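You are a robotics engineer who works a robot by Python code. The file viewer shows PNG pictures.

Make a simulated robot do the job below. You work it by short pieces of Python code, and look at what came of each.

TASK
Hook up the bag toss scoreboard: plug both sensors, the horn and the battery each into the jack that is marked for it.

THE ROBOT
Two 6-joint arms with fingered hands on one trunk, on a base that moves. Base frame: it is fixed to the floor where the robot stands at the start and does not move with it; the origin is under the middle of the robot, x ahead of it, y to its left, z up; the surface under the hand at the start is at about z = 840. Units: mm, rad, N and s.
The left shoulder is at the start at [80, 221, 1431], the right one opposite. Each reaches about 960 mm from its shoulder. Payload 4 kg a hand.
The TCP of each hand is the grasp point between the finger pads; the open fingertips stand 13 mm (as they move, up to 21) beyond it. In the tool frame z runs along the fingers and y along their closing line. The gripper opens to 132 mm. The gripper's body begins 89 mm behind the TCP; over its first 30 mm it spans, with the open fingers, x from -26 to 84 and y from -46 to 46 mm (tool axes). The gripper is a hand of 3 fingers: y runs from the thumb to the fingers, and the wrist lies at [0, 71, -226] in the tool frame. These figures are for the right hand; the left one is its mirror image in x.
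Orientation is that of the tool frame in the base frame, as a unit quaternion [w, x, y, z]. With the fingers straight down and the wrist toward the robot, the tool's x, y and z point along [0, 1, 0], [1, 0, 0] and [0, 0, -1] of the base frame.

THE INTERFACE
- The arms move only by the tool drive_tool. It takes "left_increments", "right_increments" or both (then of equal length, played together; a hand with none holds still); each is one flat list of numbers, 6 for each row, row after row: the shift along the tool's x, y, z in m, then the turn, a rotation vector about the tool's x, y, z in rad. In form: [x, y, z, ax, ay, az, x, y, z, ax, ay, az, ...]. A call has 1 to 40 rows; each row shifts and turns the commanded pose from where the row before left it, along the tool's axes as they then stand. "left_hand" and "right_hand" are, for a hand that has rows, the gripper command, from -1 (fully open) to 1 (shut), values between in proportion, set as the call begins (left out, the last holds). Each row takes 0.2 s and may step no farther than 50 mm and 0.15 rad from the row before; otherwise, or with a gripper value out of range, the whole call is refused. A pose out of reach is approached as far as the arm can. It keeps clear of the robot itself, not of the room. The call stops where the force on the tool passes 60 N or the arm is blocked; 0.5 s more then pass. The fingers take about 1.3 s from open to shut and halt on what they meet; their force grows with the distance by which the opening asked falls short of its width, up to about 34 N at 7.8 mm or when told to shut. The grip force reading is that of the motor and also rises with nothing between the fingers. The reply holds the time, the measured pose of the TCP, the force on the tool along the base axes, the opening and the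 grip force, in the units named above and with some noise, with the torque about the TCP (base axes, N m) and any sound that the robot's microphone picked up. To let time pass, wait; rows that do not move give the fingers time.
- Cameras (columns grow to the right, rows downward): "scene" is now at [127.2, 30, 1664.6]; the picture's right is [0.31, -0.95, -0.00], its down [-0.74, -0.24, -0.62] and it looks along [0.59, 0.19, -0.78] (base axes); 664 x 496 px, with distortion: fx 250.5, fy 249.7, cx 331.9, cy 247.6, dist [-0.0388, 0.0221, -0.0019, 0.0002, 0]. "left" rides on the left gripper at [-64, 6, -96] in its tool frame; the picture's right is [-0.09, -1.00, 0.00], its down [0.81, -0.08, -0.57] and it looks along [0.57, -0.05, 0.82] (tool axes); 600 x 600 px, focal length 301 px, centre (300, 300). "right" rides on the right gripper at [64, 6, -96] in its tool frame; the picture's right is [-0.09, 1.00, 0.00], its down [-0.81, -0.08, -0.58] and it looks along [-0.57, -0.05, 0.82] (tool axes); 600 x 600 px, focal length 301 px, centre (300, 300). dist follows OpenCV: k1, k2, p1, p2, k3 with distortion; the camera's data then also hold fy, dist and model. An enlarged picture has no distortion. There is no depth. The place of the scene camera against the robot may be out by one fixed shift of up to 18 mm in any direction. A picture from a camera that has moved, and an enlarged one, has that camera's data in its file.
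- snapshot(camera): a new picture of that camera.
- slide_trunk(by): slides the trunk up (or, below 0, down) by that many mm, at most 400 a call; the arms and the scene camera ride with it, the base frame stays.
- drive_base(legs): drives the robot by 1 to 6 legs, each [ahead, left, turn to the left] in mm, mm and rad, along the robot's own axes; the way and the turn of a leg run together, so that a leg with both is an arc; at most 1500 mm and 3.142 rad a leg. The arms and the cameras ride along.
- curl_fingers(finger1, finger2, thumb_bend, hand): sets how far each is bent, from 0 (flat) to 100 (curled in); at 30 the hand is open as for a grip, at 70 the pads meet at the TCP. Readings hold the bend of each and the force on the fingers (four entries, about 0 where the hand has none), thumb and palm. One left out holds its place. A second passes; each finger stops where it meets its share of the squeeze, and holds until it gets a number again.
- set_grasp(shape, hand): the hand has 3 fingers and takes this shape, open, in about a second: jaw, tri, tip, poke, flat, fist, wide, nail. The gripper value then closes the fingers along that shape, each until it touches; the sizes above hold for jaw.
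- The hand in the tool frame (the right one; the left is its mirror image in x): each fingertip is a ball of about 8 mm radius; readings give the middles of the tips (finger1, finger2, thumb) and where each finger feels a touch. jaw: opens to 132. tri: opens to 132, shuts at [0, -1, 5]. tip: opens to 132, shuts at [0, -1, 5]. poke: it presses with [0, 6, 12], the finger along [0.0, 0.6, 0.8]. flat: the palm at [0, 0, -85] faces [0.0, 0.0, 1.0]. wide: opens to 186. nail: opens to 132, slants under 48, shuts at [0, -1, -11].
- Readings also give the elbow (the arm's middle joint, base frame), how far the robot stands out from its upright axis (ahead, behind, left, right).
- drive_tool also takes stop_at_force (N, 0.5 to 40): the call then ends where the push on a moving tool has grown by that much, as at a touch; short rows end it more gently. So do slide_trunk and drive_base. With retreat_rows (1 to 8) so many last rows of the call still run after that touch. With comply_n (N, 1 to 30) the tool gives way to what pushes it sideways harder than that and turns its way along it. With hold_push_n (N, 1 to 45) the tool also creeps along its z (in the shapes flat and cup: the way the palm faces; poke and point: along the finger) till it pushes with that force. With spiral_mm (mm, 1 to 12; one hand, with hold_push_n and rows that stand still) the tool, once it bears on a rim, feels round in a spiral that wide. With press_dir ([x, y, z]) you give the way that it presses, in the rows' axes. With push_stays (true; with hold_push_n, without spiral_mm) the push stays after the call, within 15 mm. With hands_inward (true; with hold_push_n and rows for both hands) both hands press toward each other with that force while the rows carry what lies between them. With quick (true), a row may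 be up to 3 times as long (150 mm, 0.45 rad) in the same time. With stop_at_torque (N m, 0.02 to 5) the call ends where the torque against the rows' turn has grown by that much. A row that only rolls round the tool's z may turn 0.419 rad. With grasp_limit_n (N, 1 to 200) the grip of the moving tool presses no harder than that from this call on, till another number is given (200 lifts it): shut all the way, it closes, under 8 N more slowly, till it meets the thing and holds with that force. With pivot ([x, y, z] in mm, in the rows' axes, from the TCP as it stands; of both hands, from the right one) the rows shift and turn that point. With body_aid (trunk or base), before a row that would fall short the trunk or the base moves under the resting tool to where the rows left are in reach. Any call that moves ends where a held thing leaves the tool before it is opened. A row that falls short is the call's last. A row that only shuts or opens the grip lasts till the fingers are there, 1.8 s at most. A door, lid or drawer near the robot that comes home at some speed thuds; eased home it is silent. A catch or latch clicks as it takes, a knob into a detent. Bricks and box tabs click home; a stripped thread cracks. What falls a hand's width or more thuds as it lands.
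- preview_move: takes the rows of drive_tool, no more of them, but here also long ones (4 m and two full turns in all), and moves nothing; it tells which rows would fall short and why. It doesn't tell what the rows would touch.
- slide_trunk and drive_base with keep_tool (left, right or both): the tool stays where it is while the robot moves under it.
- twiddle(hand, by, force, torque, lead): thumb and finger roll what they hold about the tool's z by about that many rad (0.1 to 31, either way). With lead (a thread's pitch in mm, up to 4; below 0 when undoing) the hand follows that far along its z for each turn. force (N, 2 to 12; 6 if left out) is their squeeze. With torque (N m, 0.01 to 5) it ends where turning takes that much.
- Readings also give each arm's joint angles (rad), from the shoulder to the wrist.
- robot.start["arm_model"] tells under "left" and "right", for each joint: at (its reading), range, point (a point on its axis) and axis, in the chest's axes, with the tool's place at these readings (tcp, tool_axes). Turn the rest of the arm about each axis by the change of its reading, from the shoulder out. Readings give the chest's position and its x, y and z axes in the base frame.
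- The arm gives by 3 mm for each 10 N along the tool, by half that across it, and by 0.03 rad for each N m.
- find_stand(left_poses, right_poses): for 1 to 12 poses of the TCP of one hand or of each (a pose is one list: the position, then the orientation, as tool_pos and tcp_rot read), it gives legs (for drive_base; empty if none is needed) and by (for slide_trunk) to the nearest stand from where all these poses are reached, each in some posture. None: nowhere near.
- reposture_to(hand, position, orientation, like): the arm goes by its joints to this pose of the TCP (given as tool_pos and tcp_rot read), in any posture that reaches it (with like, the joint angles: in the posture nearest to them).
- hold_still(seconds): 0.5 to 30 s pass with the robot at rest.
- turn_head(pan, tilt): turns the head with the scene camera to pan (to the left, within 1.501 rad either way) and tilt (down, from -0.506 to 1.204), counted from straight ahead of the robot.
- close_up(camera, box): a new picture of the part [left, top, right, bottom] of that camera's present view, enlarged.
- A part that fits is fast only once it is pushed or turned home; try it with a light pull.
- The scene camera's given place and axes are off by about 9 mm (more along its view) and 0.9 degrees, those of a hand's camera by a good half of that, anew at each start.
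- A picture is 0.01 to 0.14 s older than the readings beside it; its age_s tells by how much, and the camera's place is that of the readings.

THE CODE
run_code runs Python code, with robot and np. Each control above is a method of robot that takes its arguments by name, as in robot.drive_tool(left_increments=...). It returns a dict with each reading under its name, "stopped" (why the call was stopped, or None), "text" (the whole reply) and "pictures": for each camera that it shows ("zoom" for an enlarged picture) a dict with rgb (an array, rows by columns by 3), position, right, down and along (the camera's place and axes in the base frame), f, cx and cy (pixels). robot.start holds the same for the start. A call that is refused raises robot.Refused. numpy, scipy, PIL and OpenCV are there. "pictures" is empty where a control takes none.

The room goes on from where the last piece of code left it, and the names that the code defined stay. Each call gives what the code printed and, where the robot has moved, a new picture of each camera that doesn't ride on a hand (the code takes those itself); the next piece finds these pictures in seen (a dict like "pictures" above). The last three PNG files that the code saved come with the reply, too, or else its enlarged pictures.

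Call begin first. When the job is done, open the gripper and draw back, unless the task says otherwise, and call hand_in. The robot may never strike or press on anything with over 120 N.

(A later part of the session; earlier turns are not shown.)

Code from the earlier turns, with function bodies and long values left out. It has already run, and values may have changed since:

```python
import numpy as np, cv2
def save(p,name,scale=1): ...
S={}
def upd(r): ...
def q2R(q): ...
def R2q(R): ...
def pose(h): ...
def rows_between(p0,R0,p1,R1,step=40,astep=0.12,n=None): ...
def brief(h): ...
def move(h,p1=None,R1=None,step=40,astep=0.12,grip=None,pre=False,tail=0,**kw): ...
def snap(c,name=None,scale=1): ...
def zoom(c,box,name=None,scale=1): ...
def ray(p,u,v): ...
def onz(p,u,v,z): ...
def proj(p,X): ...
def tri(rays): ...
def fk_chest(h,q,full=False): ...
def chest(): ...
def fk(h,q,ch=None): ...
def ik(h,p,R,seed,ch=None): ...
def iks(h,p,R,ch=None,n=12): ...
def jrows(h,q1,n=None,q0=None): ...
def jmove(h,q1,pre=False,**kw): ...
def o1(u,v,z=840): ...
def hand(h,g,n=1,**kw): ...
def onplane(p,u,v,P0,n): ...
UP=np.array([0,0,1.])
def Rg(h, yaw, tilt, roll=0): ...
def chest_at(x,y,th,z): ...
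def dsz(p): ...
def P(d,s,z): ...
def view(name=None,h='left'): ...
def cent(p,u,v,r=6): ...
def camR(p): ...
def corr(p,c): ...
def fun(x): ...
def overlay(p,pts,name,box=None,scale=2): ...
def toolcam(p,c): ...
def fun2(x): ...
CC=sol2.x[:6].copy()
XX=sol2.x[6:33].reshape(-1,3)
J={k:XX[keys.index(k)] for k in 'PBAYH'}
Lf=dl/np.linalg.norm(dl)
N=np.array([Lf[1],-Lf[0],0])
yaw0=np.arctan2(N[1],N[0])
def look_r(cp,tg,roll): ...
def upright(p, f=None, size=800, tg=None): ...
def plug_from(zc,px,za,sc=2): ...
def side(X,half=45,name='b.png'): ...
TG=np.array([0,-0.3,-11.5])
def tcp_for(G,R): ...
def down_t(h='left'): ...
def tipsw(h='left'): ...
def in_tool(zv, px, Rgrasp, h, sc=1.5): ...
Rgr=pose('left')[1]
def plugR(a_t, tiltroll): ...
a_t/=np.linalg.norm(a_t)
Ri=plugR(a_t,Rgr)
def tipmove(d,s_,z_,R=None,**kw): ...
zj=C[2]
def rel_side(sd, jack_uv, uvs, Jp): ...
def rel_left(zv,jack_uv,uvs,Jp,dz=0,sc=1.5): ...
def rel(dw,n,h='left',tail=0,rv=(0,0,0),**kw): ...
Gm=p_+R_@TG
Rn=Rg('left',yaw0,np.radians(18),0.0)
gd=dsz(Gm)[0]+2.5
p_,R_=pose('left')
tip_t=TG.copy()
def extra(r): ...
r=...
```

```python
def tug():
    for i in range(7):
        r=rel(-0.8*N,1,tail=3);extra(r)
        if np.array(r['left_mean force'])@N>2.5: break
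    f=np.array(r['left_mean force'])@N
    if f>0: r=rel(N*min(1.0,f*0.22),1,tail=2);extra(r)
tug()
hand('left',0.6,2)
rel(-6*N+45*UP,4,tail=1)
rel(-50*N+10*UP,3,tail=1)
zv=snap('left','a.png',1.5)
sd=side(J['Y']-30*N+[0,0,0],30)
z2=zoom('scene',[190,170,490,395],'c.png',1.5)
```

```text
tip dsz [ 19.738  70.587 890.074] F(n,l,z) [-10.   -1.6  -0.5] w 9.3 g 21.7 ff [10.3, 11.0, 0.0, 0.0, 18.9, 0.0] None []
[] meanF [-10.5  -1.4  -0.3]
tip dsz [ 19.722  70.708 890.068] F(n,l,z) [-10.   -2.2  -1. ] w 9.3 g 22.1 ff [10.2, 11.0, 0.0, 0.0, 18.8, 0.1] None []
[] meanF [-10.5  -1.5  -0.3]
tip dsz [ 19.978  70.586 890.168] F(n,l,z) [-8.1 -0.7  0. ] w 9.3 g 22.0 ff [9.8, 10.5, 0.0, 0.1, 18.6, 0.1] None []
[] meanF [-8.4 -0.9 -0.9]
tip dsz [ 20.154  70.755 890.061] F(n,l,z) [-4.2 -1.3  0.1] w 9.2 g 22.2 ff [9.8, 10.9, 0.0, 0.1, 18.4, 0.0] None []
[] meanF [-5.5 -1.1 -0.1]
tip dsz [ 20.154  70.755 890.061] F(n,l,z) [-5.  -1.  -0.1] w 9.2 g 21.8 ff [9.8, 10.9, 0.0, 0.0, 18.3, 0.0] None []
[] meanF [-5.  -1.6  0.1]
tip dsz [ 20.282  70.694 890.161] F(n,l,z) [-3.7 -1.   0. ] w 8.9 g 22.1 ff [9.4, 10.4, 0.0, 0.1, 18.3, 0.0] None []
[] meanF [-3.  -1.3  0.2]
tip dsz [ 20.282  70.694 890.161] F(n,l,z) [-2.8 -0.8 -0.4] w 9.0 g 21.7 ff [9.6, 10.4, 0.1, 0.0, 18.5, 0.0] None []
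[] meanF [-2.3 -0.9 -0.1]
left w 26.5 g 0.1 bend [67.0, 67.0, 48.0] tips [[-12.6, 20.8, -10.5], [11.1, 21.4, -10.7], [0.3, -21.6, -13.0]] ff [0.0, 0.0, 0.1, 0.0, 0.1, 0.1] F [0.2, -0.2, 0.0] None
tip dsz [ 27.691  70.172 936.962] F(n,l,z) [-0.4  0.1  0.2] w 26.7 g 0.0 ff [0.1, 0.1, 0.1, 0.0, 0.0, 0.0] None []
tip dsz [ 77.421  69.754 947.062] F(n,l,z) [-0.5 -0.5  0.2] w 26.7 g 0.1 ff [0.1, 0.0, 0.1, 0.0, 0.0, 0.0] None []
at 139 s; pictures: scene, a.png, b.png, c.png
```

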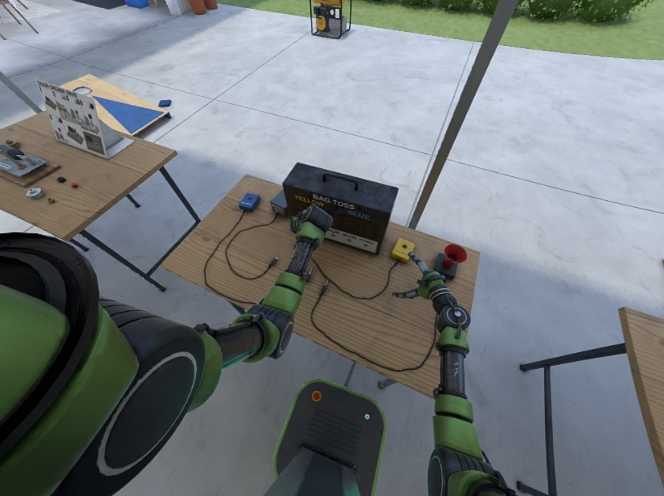

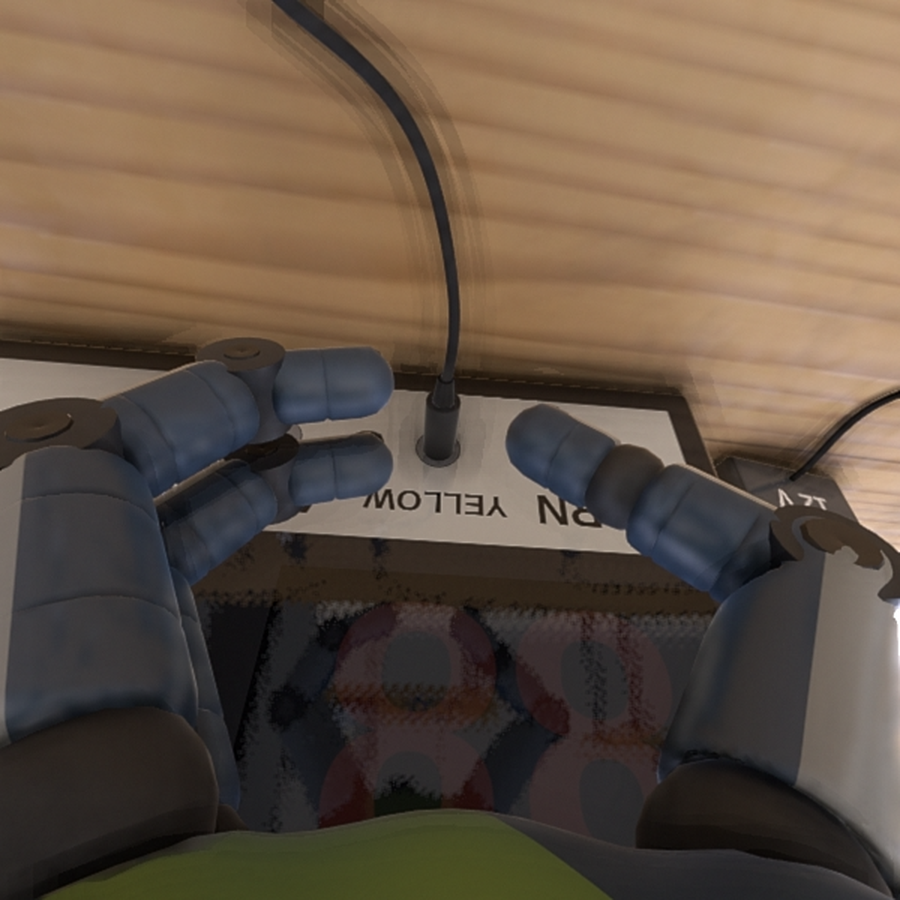

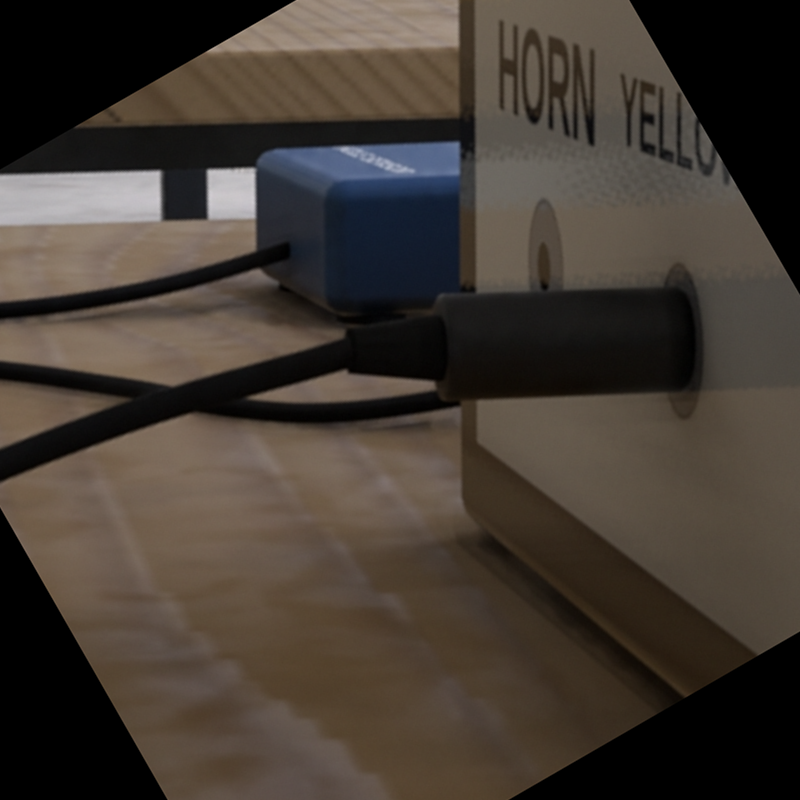

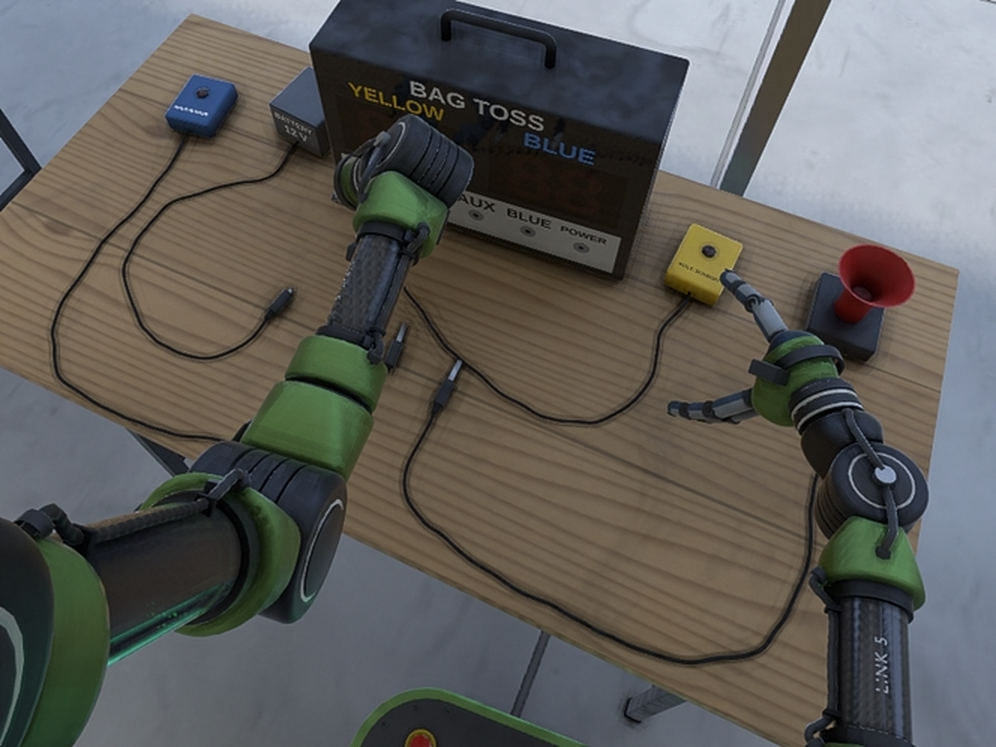

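```python
za=847.5
def hover(front,yawp,hgt=30):
    ax=np.array([np.cos(yawp),np.sin(yawp),0]);Rp=Rg('left',yawp,np.radians(11),0.025)
    G=front-21*ax;G[2]=za
    p_,_=pose('left');t=tcp_for(G+[0,0,hgt],Rp)
    move('left',[t[0],t[1],max(p_[2],t[2])],Rp,step=30)
    move('left',t,Rp,step=20,tail=2)
    return zoom('left',[170,150,430,410],'a.png',1.5)
yb=np.radians(23.5);fb=XX[7]-30.5*np.array([np.cos(yb),np.sin(yb),0])
zv=hover(fb,yb)
```

```text
left t 141.0 pos [629.5 213.3 933.8] x [0.897 0.397 0.195] y [ 0.401 -0.916  0.021] z [ 0.187  0.06  -0.981] F [-0.3, -0.2, -0.5] T [0.02, -0.02, 0.0] w 26.7 g 0.0 stop None
left t 142.3 pos [628.7 218.6 868.3] x [0.901 0.39  0.19 ] y [ 0.393 -0.919  0.023] z [ 0.184  0.054 -0.981] F [0.0, -0.6, -0.2] T [-0.01, 0.01, 0.03] w 26.7 g 0.0 stop None
at 142 s; pictures: scene, a.png
```

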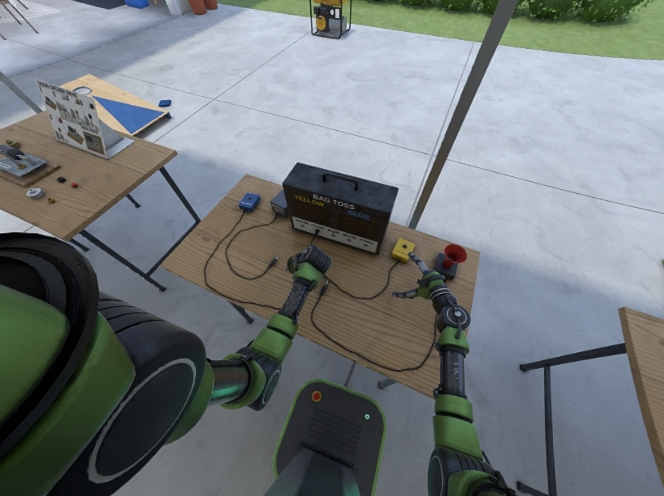

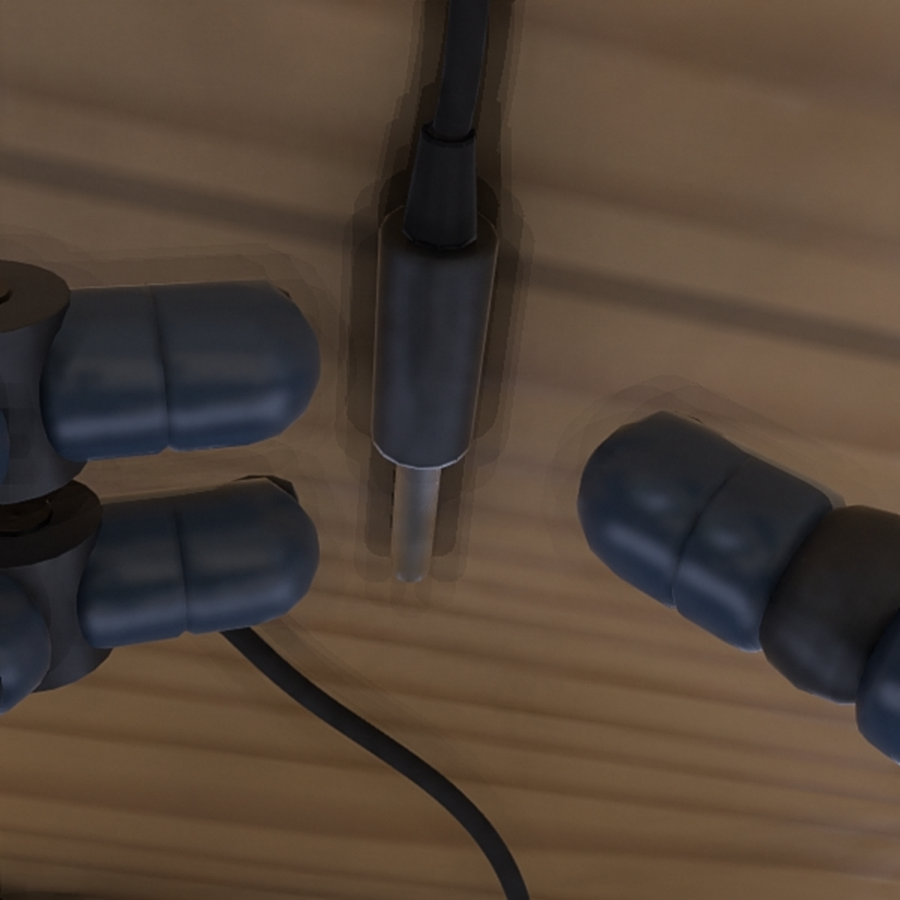

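```python
def pick(zv,px,back=21,tilt=11,roll=0.025):
    zc=corr(zv,CC)
    front,rear,ax=plug_from(zc,px,za,sc=1.5)
    yawp=np.arctan2(ax[1],ax[0]);Rp=Rg('left',yawp,np.radians(tilt),roll)
    G=front-back*ax
    move('left',tcp_for(G+[0,0,11],Rp),Rp,step=12,tail=2)
    move('left',tcp_for(G+[0,0,-3],Rp),Rp,step=1.5,stop_at_force=2.5)
    print(S['left_finger forces'],pose('left')[0]+pose('left')[1]@TG,G)
    r=hand('left',0.6,5,hold_push_n=4,press_dir=down_t());brief('left')
    return zoom('left',[200,200,400,400],'a.png',1.5)
zv=pick(zv,dict(tip=(409,578),fl=(373,436),fr=(470,444),rl=(381,232),rr=(498,238),rel=(450,121)))
```

```text
front [648.822 225.109 847.5  ] rear [619.016 212.253 847.5  ] yaw 23.229841908956548 len 32.460353054592005 pin 29.918497309265558 dia 13.599718924844213 13.740068167246022
left t 143.5 pos [633.2 216.4 846.2] x [0.897 0.398 0.193] y [ 0.4   -0.916  0.028] z [ 0.188  0.052 -0.981] F [-0.2, -0.9, -0.1] T [-0.01, 0.01, -0.01] w 26.7 g 0.0 stop None
left t 145.5 pos [631.9 216.8 841.4] x [0.902 0.389 0.189] y [ 0.391 -0.92   0.029] z [ 0.185  0.048 -0.982] F [0.3, -0.2, 0.1] T [0.0, 0.0, 0.02] w 26.7 g 0.1 stop stopped in row 8 (left hand): the force on the tool changed by as much as was asked; the commanded pose now lies on the row's line, as far along as the tool got
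[0.0, 0.0, 0.0, 0.0, 0.8, 0.1] [629.653 216.522 852.679] [629.524 216.826 847.5  ]
left w 26.1 g 0.0 bend [67.0, 67.0, 48.0] tips [[-12.6, 20.8, -10.5], [11.4, 20.7, -10.7], [0.3, -21.6, -13.0]] ff [0.1, 0.0, 0.0, 0.0, 4.1, 0.0] F [-0.9, 0.5, 3.0] None
left t 146.6 pos [631.8 216.8 841.5] x [0.901 0.39  0.19 ] y [ 0.393 -0.919  0.025] z [ 0.184  0.052 -0.981] F [-0.9, 0.5, 3.0] T [0.09, 0.06, 0.01] w 26.1 g 0.0 stop None
at 147 s; pictures: scene, a.png
```

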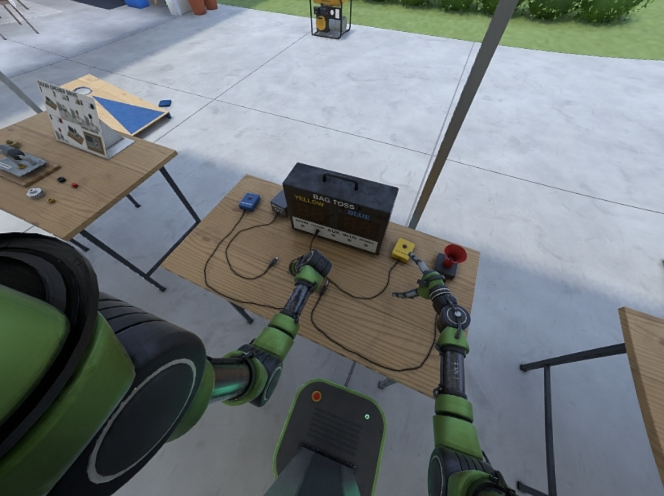

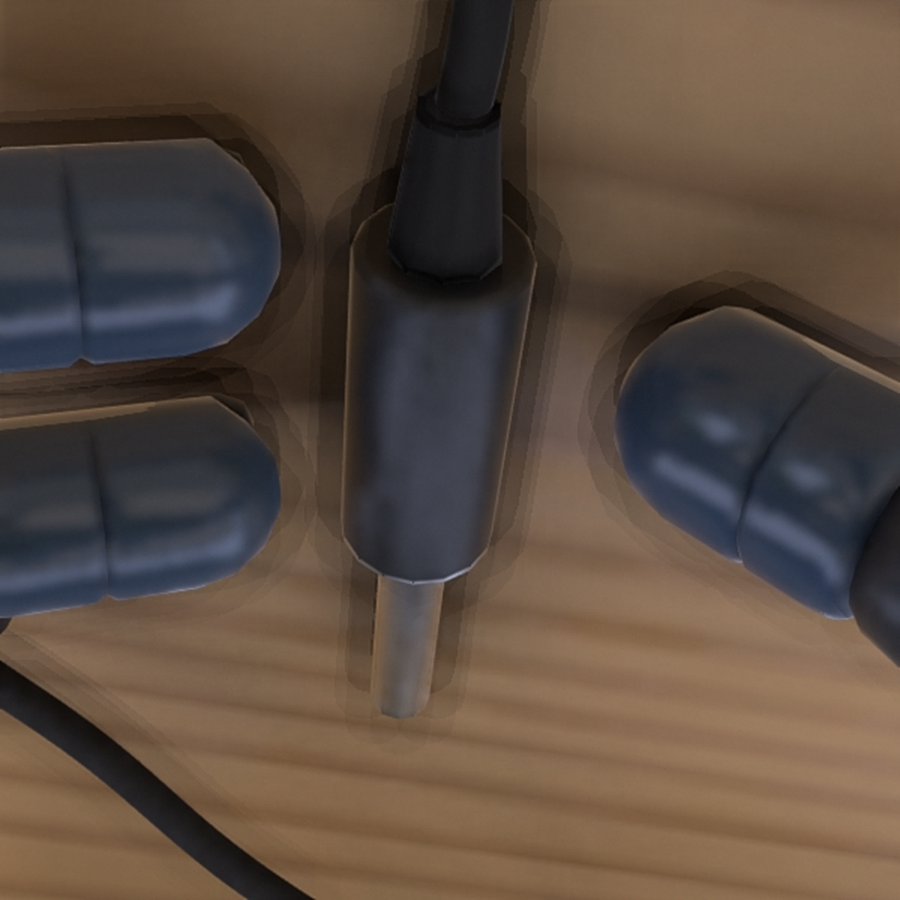

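```python
def griplift():
    global Rgr,hgr
    r=hand('left',1.0,8,hold_push_n=4,press_dir=down_t(),grasp_limit_n=6)
    r=hand('left',1.0,4,hold_push_n=4,press_dir=down_t(),grasp_limit_n=14);brief('left')
    p_,Rgr=pose('left');hgr=za-p_[2];print('h',hgr)
    z0=zoom('left',[200,200,400,400],'c.png',1.5)
    rel(28*UP,5,tail=2)
    return zoom('left',[200,200,400,400],'a.png',1.5)
zv=griplift()
sd=side(pose('left')[0]+20*N+[0,0,10],35)
```

```text
left w 10.1 g 5.9 bend [72.0, 73.0, 54.0] tips [[-12.0, 13.3, -11.0], [11.9, 11.7, -11.1], [-0.2, -12.3, -13.3]] ff [4.8, 2.4, 0.0, 0.0, 6.3, 0.1] F [0.8, 0.2, 3.2] None
left w 10.2 g 14.3 bend [73.0, 73.0, 54.0] tips [[-11.8, 12.9, -11.9], [11.9, 11.7, -11.1], [-0.1, -11.9, -12.2]] ff [7.9, 5.6, 0.0, 0.0, 11.3, 0.1] F [-0.7, -0.4, 3.2] None
left t 149.8 pos [631.7 217.4 838.8] x [0.901 0.391 0.19 ] y [ 0.393 -0.919  0.027] z [ 0.185  0.05  -0.982] F [-0.7, -0.4, 3.2] T [-0.03, 0.02, -0.01] w 10.2 g 14.3 stop None
h 8.700000000000045
tip dsz [202.897  29.696 875.884] F(n,l,z) [-0.1  0.   0.4] w 9.6 g 13.5 ff [5.3, 4.8, 0.0, 0.0, 9.8, 0.1] None []
at 151 s; pictures: scene, c.png, a.png, b.png
```

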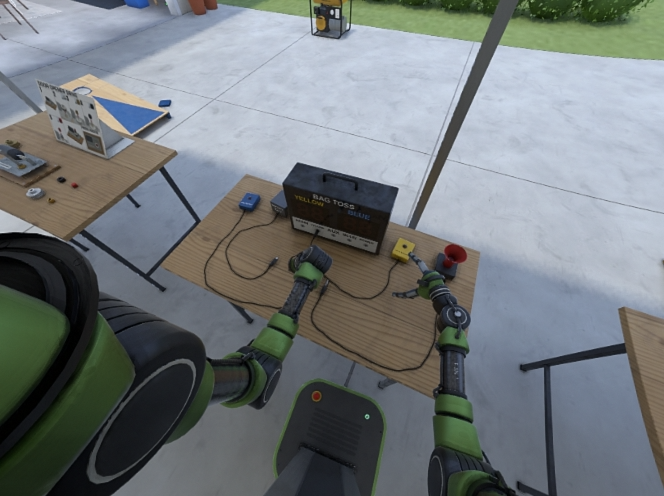

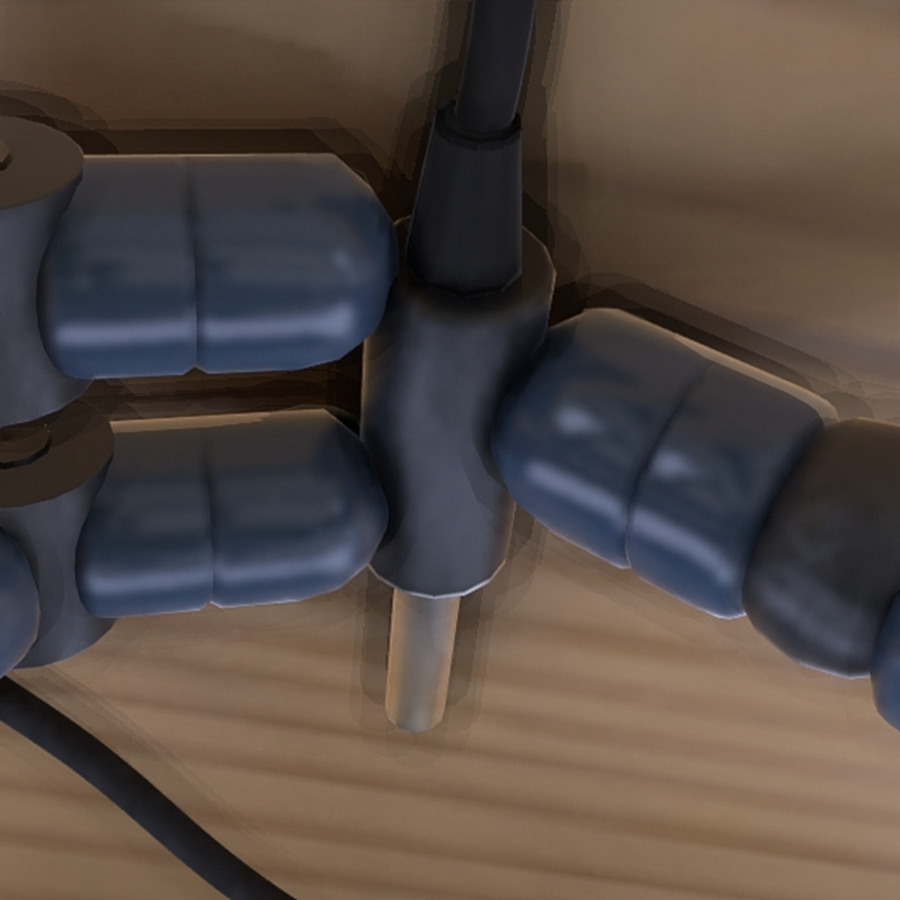

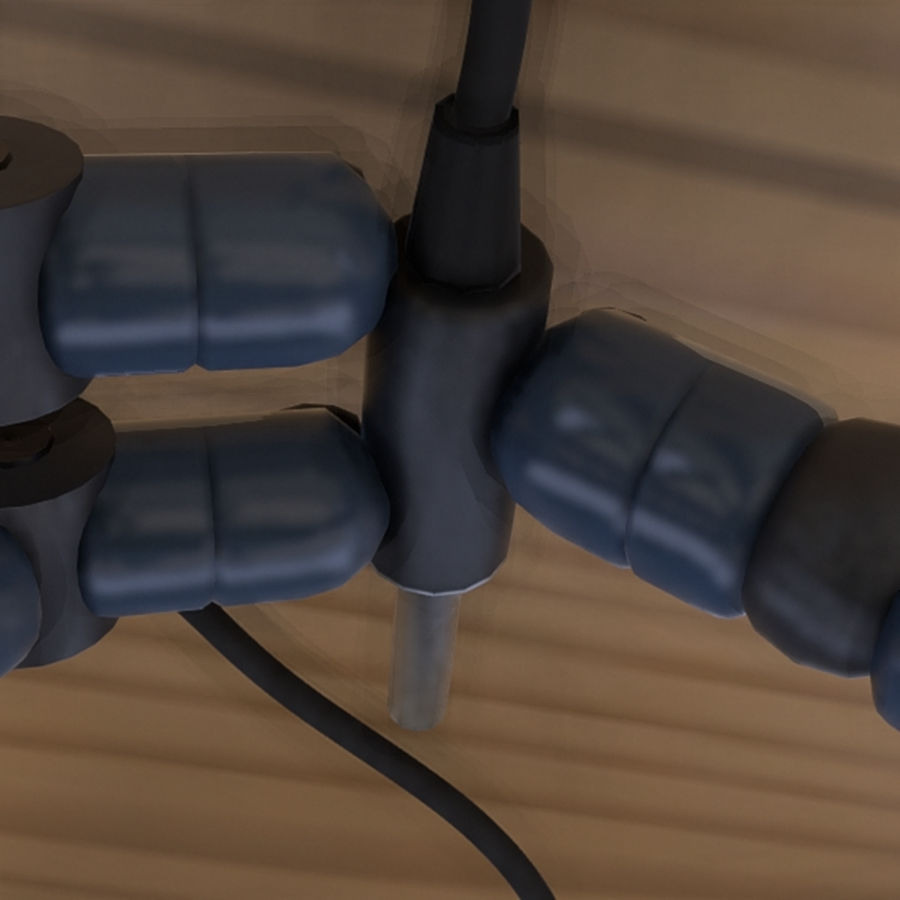

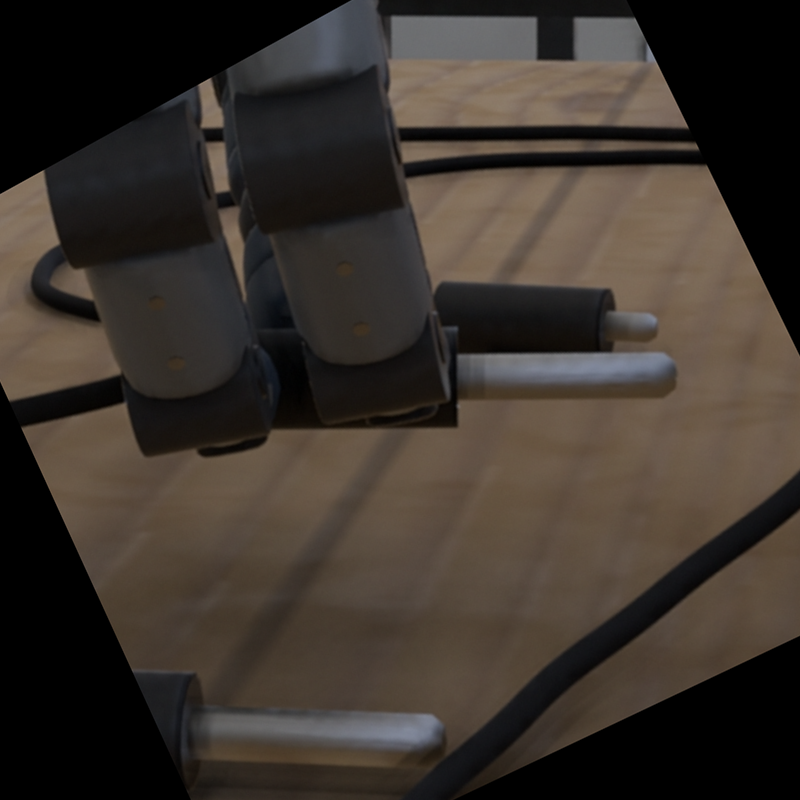

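```python
def setplug(zv,px):
    global tip_t,a_t,Ri
    it=in_tool(zv,px,Rgr,hgr-0.3);print(it)
    tip_t=it['tip'];a_t=it['tip']-it['rel'];a_t/=np.linalg.norm(a_t);print(a_t)
    Ri=plugR(a_t,Rgr)
setplug(zv,dict(tip=(417,725),rel=(477,108)))
sB=dsz(J['B'])[1]
tipmove(140,30,zj+25,step=20)
tipmove(65,-20,zj+22,step=20)
tipmove(40,sB,zj+4,step=20)
tipmove(14,sB,zj,step=10,tail=2)
zv=zoom('left',[200,250,400,450],'a.png',1.5)
sd=side(J['B']-30*N+[0,0,5],45)
```

```text
{'tip': array([50.12 , -1.273,  1.087]), 'rel': array([-25.156,  -0.015, -13.417])}
[ 0.982 -0.016  0.189]
left t 152.4 pos [642.6 219.4 908.2] x [0.928 0.322 0.187] y [ 0.322 -0.946  0.029] z [ 0.186  0.033 -0.982] F [0.1, 0.0, -0.5] T [0.01, -0.01, 0.01] w 8.9 g 14.1 stop None
left t 154.7 pos [729.6 198.9 909.1] x [0.93  0.312 0.194] y [ 0.313 -0.949  0.025] z [ 0.192  0.037 -0.981] F [-0.1, -0.5, -0.1] T [0.01, -0.01, 0.0] w 8.9 g 13.9 stop None
left t 156.0 pos [771.  157.5 885.4] x [0.927 0.323 0.192] y [ 0.325 -0.945  0.024] z [ 0.189  0.04  -0.981] F [-0.5, -0.1, -1.1] T [0.01, 0.02, -0.03] w 8.9 g 13.6 stop None
left t 157.1 pos [795.5 165.4 883.6] x [0.929 0.324 0.179] y [ 0.324 -0.946  0.028] z [ 0.178  0.032 -0.983] F [0.1, -0.2, -0.3] T [-0.02, 0.0, 0.01] w 8.9 g 14.9 stop None
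at 157 s; pictures: scene, a.png, b.png
```

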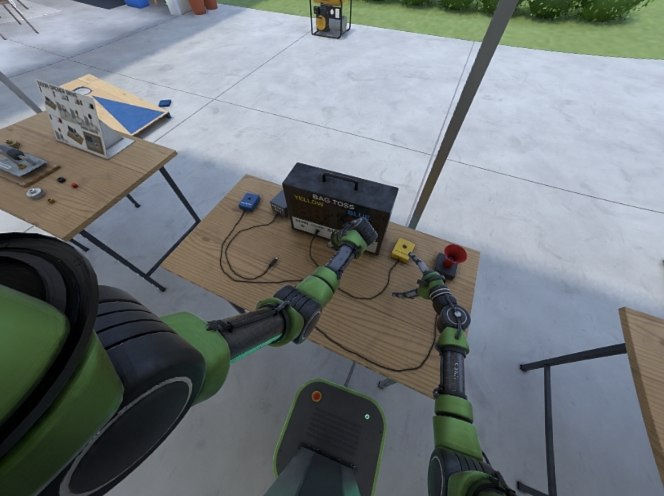

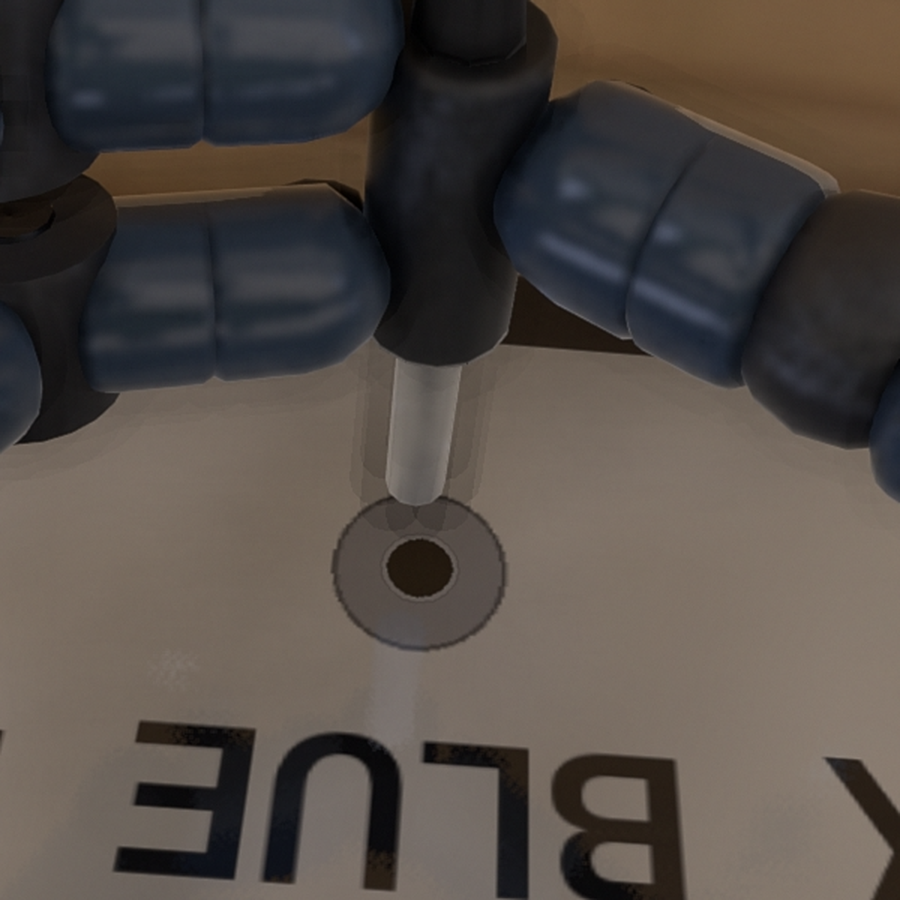

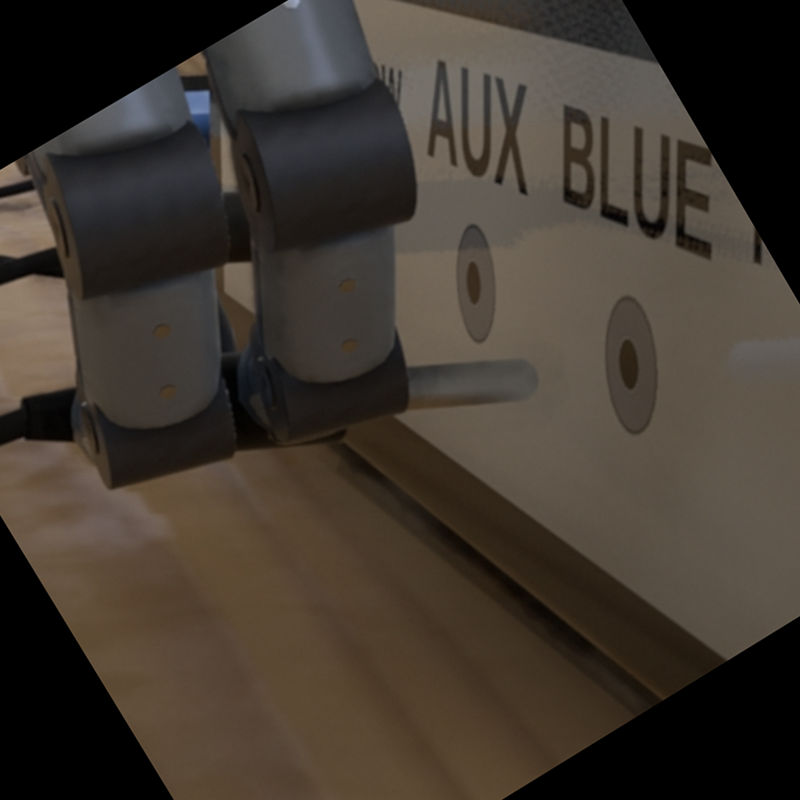

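```python
a,_=rel_side(sd,(629,365),[(538,380),(410,387),(22,418)],J['B']);print(a)
b_,_=rel_left(zv,(420,568),[(415,500),(428,360),(472,30)],J['B'],dz=a[0][2]);print(b_)
r=rel((a[0][0]-4)*N-b_[0][1]*Lf-a[0][2]*UP,4,tail=3,stop_at_force=4)
zv=zoom('left',[200,250,400,450],'a.png',1.5)
sd=side(J['B']-30*N+[0,0,5],45)
```

```text
[array([13.868,  0.   , -1.324]), array([32.925,  0.   , -1.123]), array([87.465,  0.   , -1.889])]
[array([12.056, -1.32 , -1.324]), array([36.706, -1.425, -1.324]), array([76.672, -0.602, -1.324])]
tip dsz [  3.227 -69.369 893.868] F(n,l,z) [ 0.3  0.9 -0.4] w 8.9 g 13.8 ff [5.6, 4.8, 0.1, 0.0, 10.7, 0.0] None []
at 159 s; pictures: scene, a.png, b.png
```

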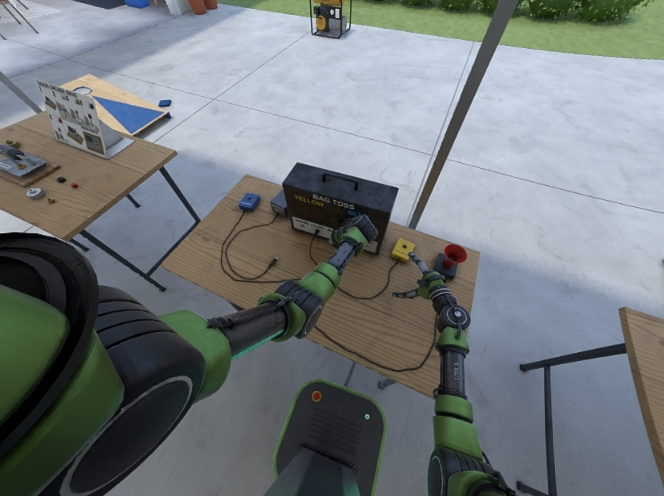

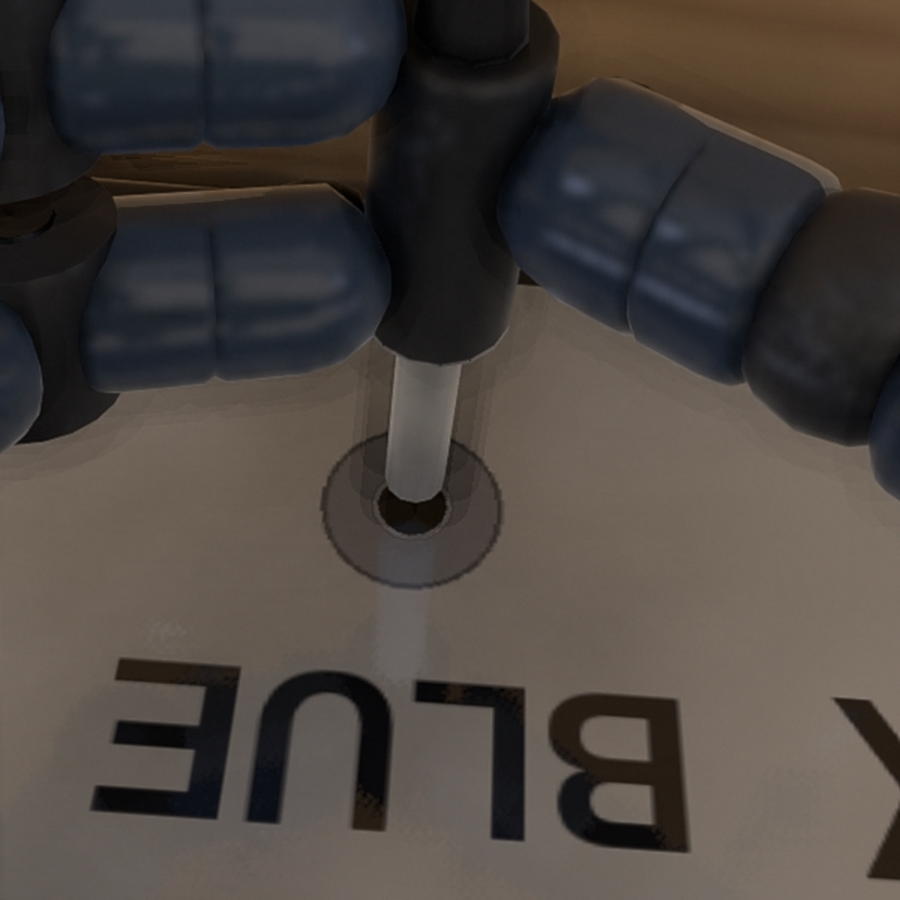

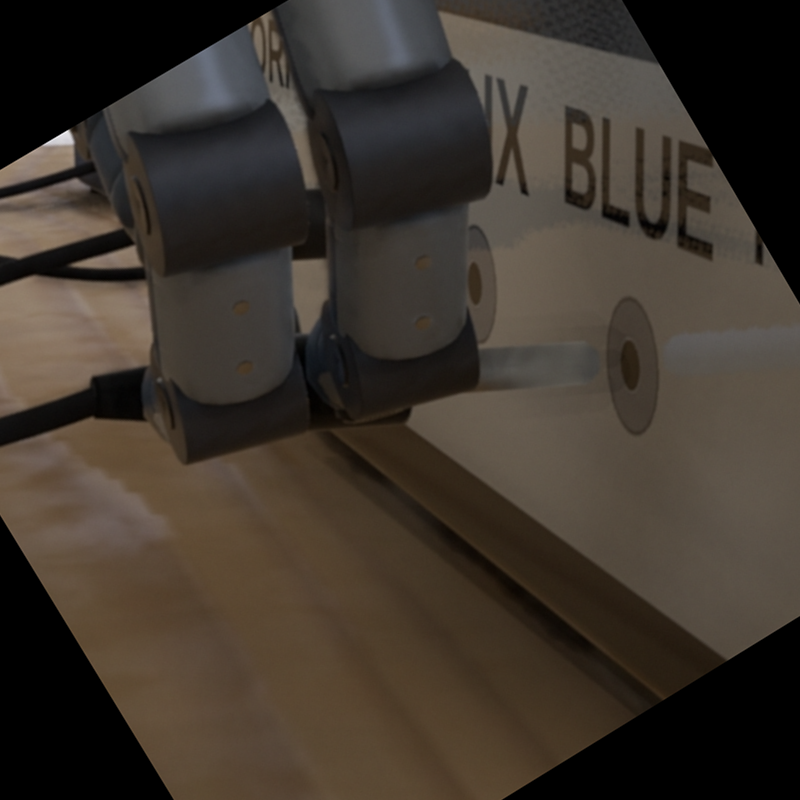

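```python
r=rel(2*N-0.7*UP,1,tail=1)
r=rel(23*N,12,tail=2,stop_at_force=7);extra(r)
zv=zoom('left',[200,220,400,420],'a.png',1.5)
sd=side(J['B']-20*N+[0,0,50],80)
```

```text
tip dsz [  1.39  -69.281 891.268] F(n,l,z) [-0.  -0.7 -0.2] w 8.9 g 14.2 ff [5.5, 4.8, 0.1, 0.0, 10.8, 0.1] None []
tip dsz [-19.005 -69.548 892.368] F(n,l,z) [-3.9 -0.2  0.8] w 9.2 g 14.0 ff [5.6, 5.3, 0.0, 0.1, 11.1, 0.0] None []
[] meanF [-3.5  0.2 -0.2]
at 162 s; pictures: scene, a.png, b.png
```

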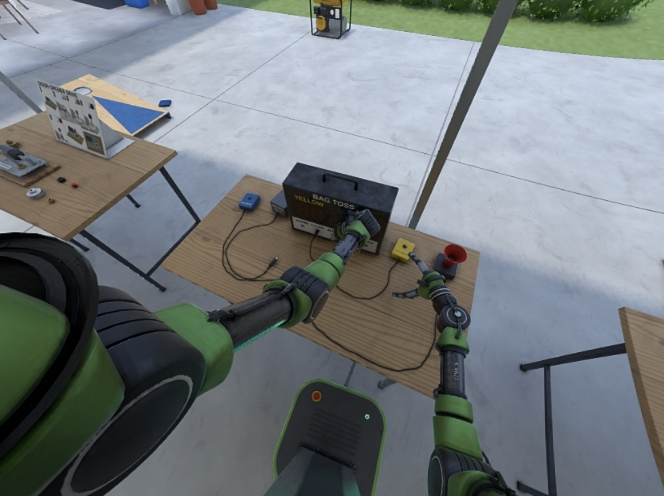

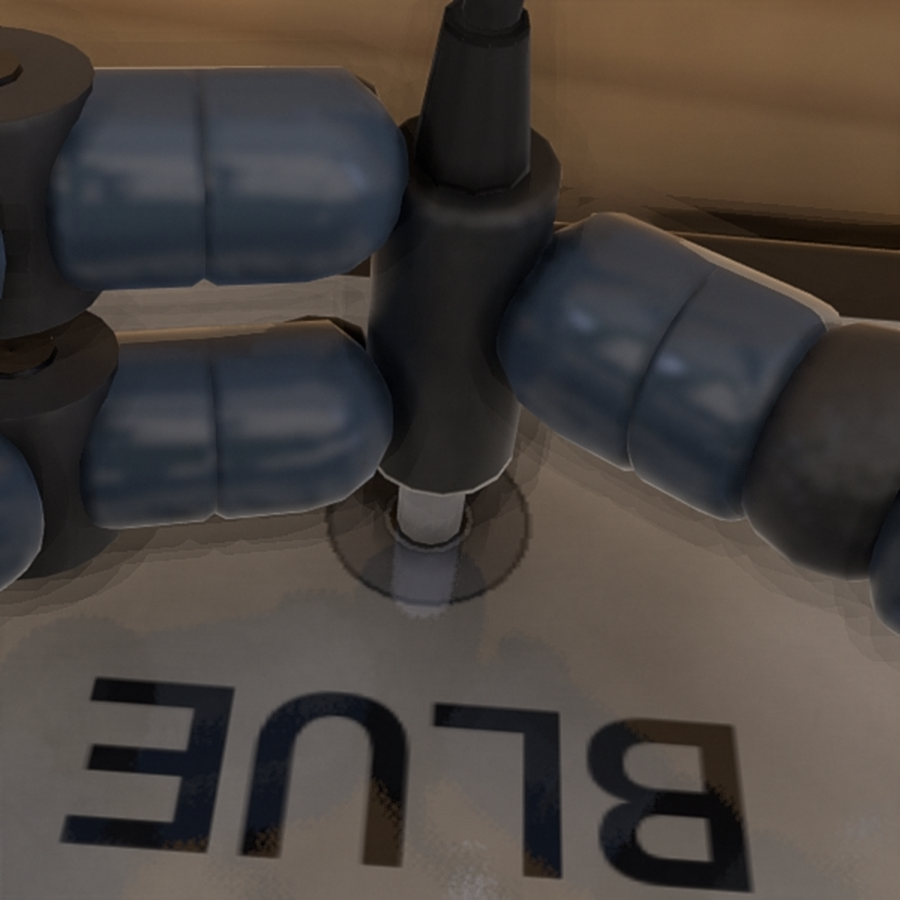

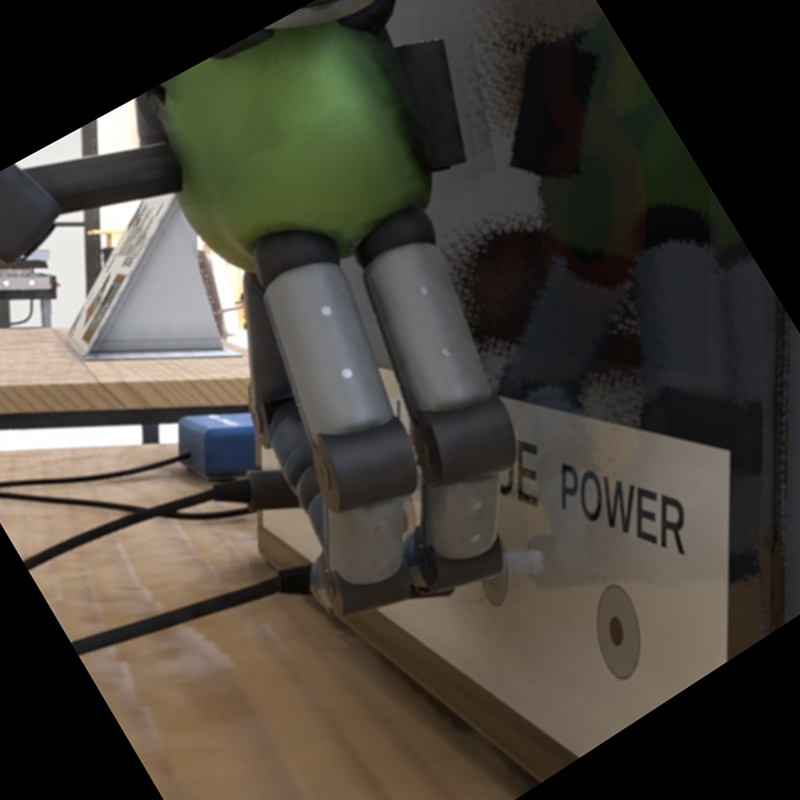

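```python
def regrip(key,back=2.5):
    global tip_t
    rel(-1.0*N,1,tail=1)
    hand('left',0.66,2)
    p_,R_=pose('left');Gm=dsz(p_+R_@TG);print(Gm)
    Rn=Rg('left',yaw0,np.radians(18),0.0)
    move('left',P(Gm[0]+back,Gm[1],zj+0.5)-Rn@TG,Rn,astep=0.04,tail=2,stop_at_force=5)
    hand('left',1.0,4,grasp_limit_n=22);tip_t=TG.copy()
def push(n,st=2.0,fmax=16):
    for i in range(n):
        r=rel(st*N,2,tail=2);extra(r)
        if 'snap' in r['text'] or 'click' in r['text']: return True
        if np.array(r['left_mean force'])@N<-fmax: break
    return False
regrip('B')
sd0=side(J['B']-20*N+[0,0,20],60,'c.png')
ok=push(7);print(ok)
zv=zoom('left',[200,220,400,420],'a.png',1.5)
sd=side(J['B']-20*N+[0,0,20],60)
```

```text
tip dsz [-19.133 -69.487 892.268] F(n,l,z) [-3.8  0.5  0.6] w 9.4 g 14.1 ff [6.2, 5.7, 0.0, 0.0, 11.7, 0.0] None []
left w 22.1 g 0.1 bend [70.0, 69.0, 48.0] tips [[-12.2, 17.8, -11.4], [11.9, 19.4, -11.1], [0.6, -19.8, -11.4]] ff [0.0, 0.0, 0.1, 0.1, 0.1, 0.0] F [0.8, -0.5, 0.6] None
[ 31.469 -69.976 895.797]
left t 165.5 pos [827.  176.5 882.3] x [0.895 0.315 0.316] y [ 0.331 -0.944  0.004] z [ 0.299  0.101 -0.949] F [-0.4, -0.3, 0.3] T [0.03, 0.0, 0.04] w 22.0 g 0.1 stop None
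left w 9.2 g 22.3 bend [73.0, 73.0, 54.0] tips [[-12.3, 12.3, -10.6], [12.4, 12.1, -10.5], [0.2, -11.9, -13.4]] ff [9.7, 10.0, 0.1, 0.0, 18.4, 0.0] F [0.6, -0.2, -0.4] None
tip dsz [ 32.893 -69.369 892.117] F(n,l,z) [-4.8 -1.4  0.9] w 9.1 g 22.0 ff [10.2, 10.8, 0.0, 0.0, 19.2, 0.0] None []
[] meanF [-4.2 -1.5  0.2]
tip dsz [ 32.389 -69.447 892.417] F(n,l,z) [-7.2 -0.6 -0.3] w 9.0 g 22.0 ff [10.4, 10.7, 0.1, 0.0, 20.1, 0.0] None []
[] meanF [-6.3 -0.8  0.1]
tip dsz [ 31.2   -69.752 892.225] F(n,l,z) [-8.1 -0.4 -0.1] w 9.1 g 21.5 ff [10.6, 10.9, 0.1, 0.1, 20.2, 0.1] None []
[] meanF [-8.  -1.6 -0.3]
tip dsz [ 30.52  -70.525 891.925] F(n,l,z) [-10.9  -1.7  -0.3] w 9.5 g 21.7 ff [10.8, 11.2, 0.1, 0.0, 20.2, 0.0] None []
[] meanF [-9.9 -1.7  0. ]
tip dsz [ 30.181 -70.776 891.724] F(n,l,z) [-11.7  -0.9  -0.8] w 9.5 g 21.8 ff [10.6, 11.0, 0.0, 0.0, 20.6, 0.1] None []
[] meanF [-11.9  -0.8   0.4]
tip dsz [ 26.834 -69.716 892.925] F(n,l,z) [-8.4 -1.3 -0.2] w 9.5 g 21.7 ff [10.4, 11.1, 0.0, 0.0, 19.7, 0.0] None []
[] meanF [-8.9 -1.5  0.2]
tip dsz [ 23.24  -68.58  893.024] F(n,l,z) [-9.2 -1.2 -0.1] w 9.5 g 21.9 ff [10.5, 10.9, 0.0, 0.1, 19.8, 0.0] None []
[] meanF [-9.2 -1.3  0.3]
False
at 173 s; pictures: scene, c.png, a.png, b.png
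```

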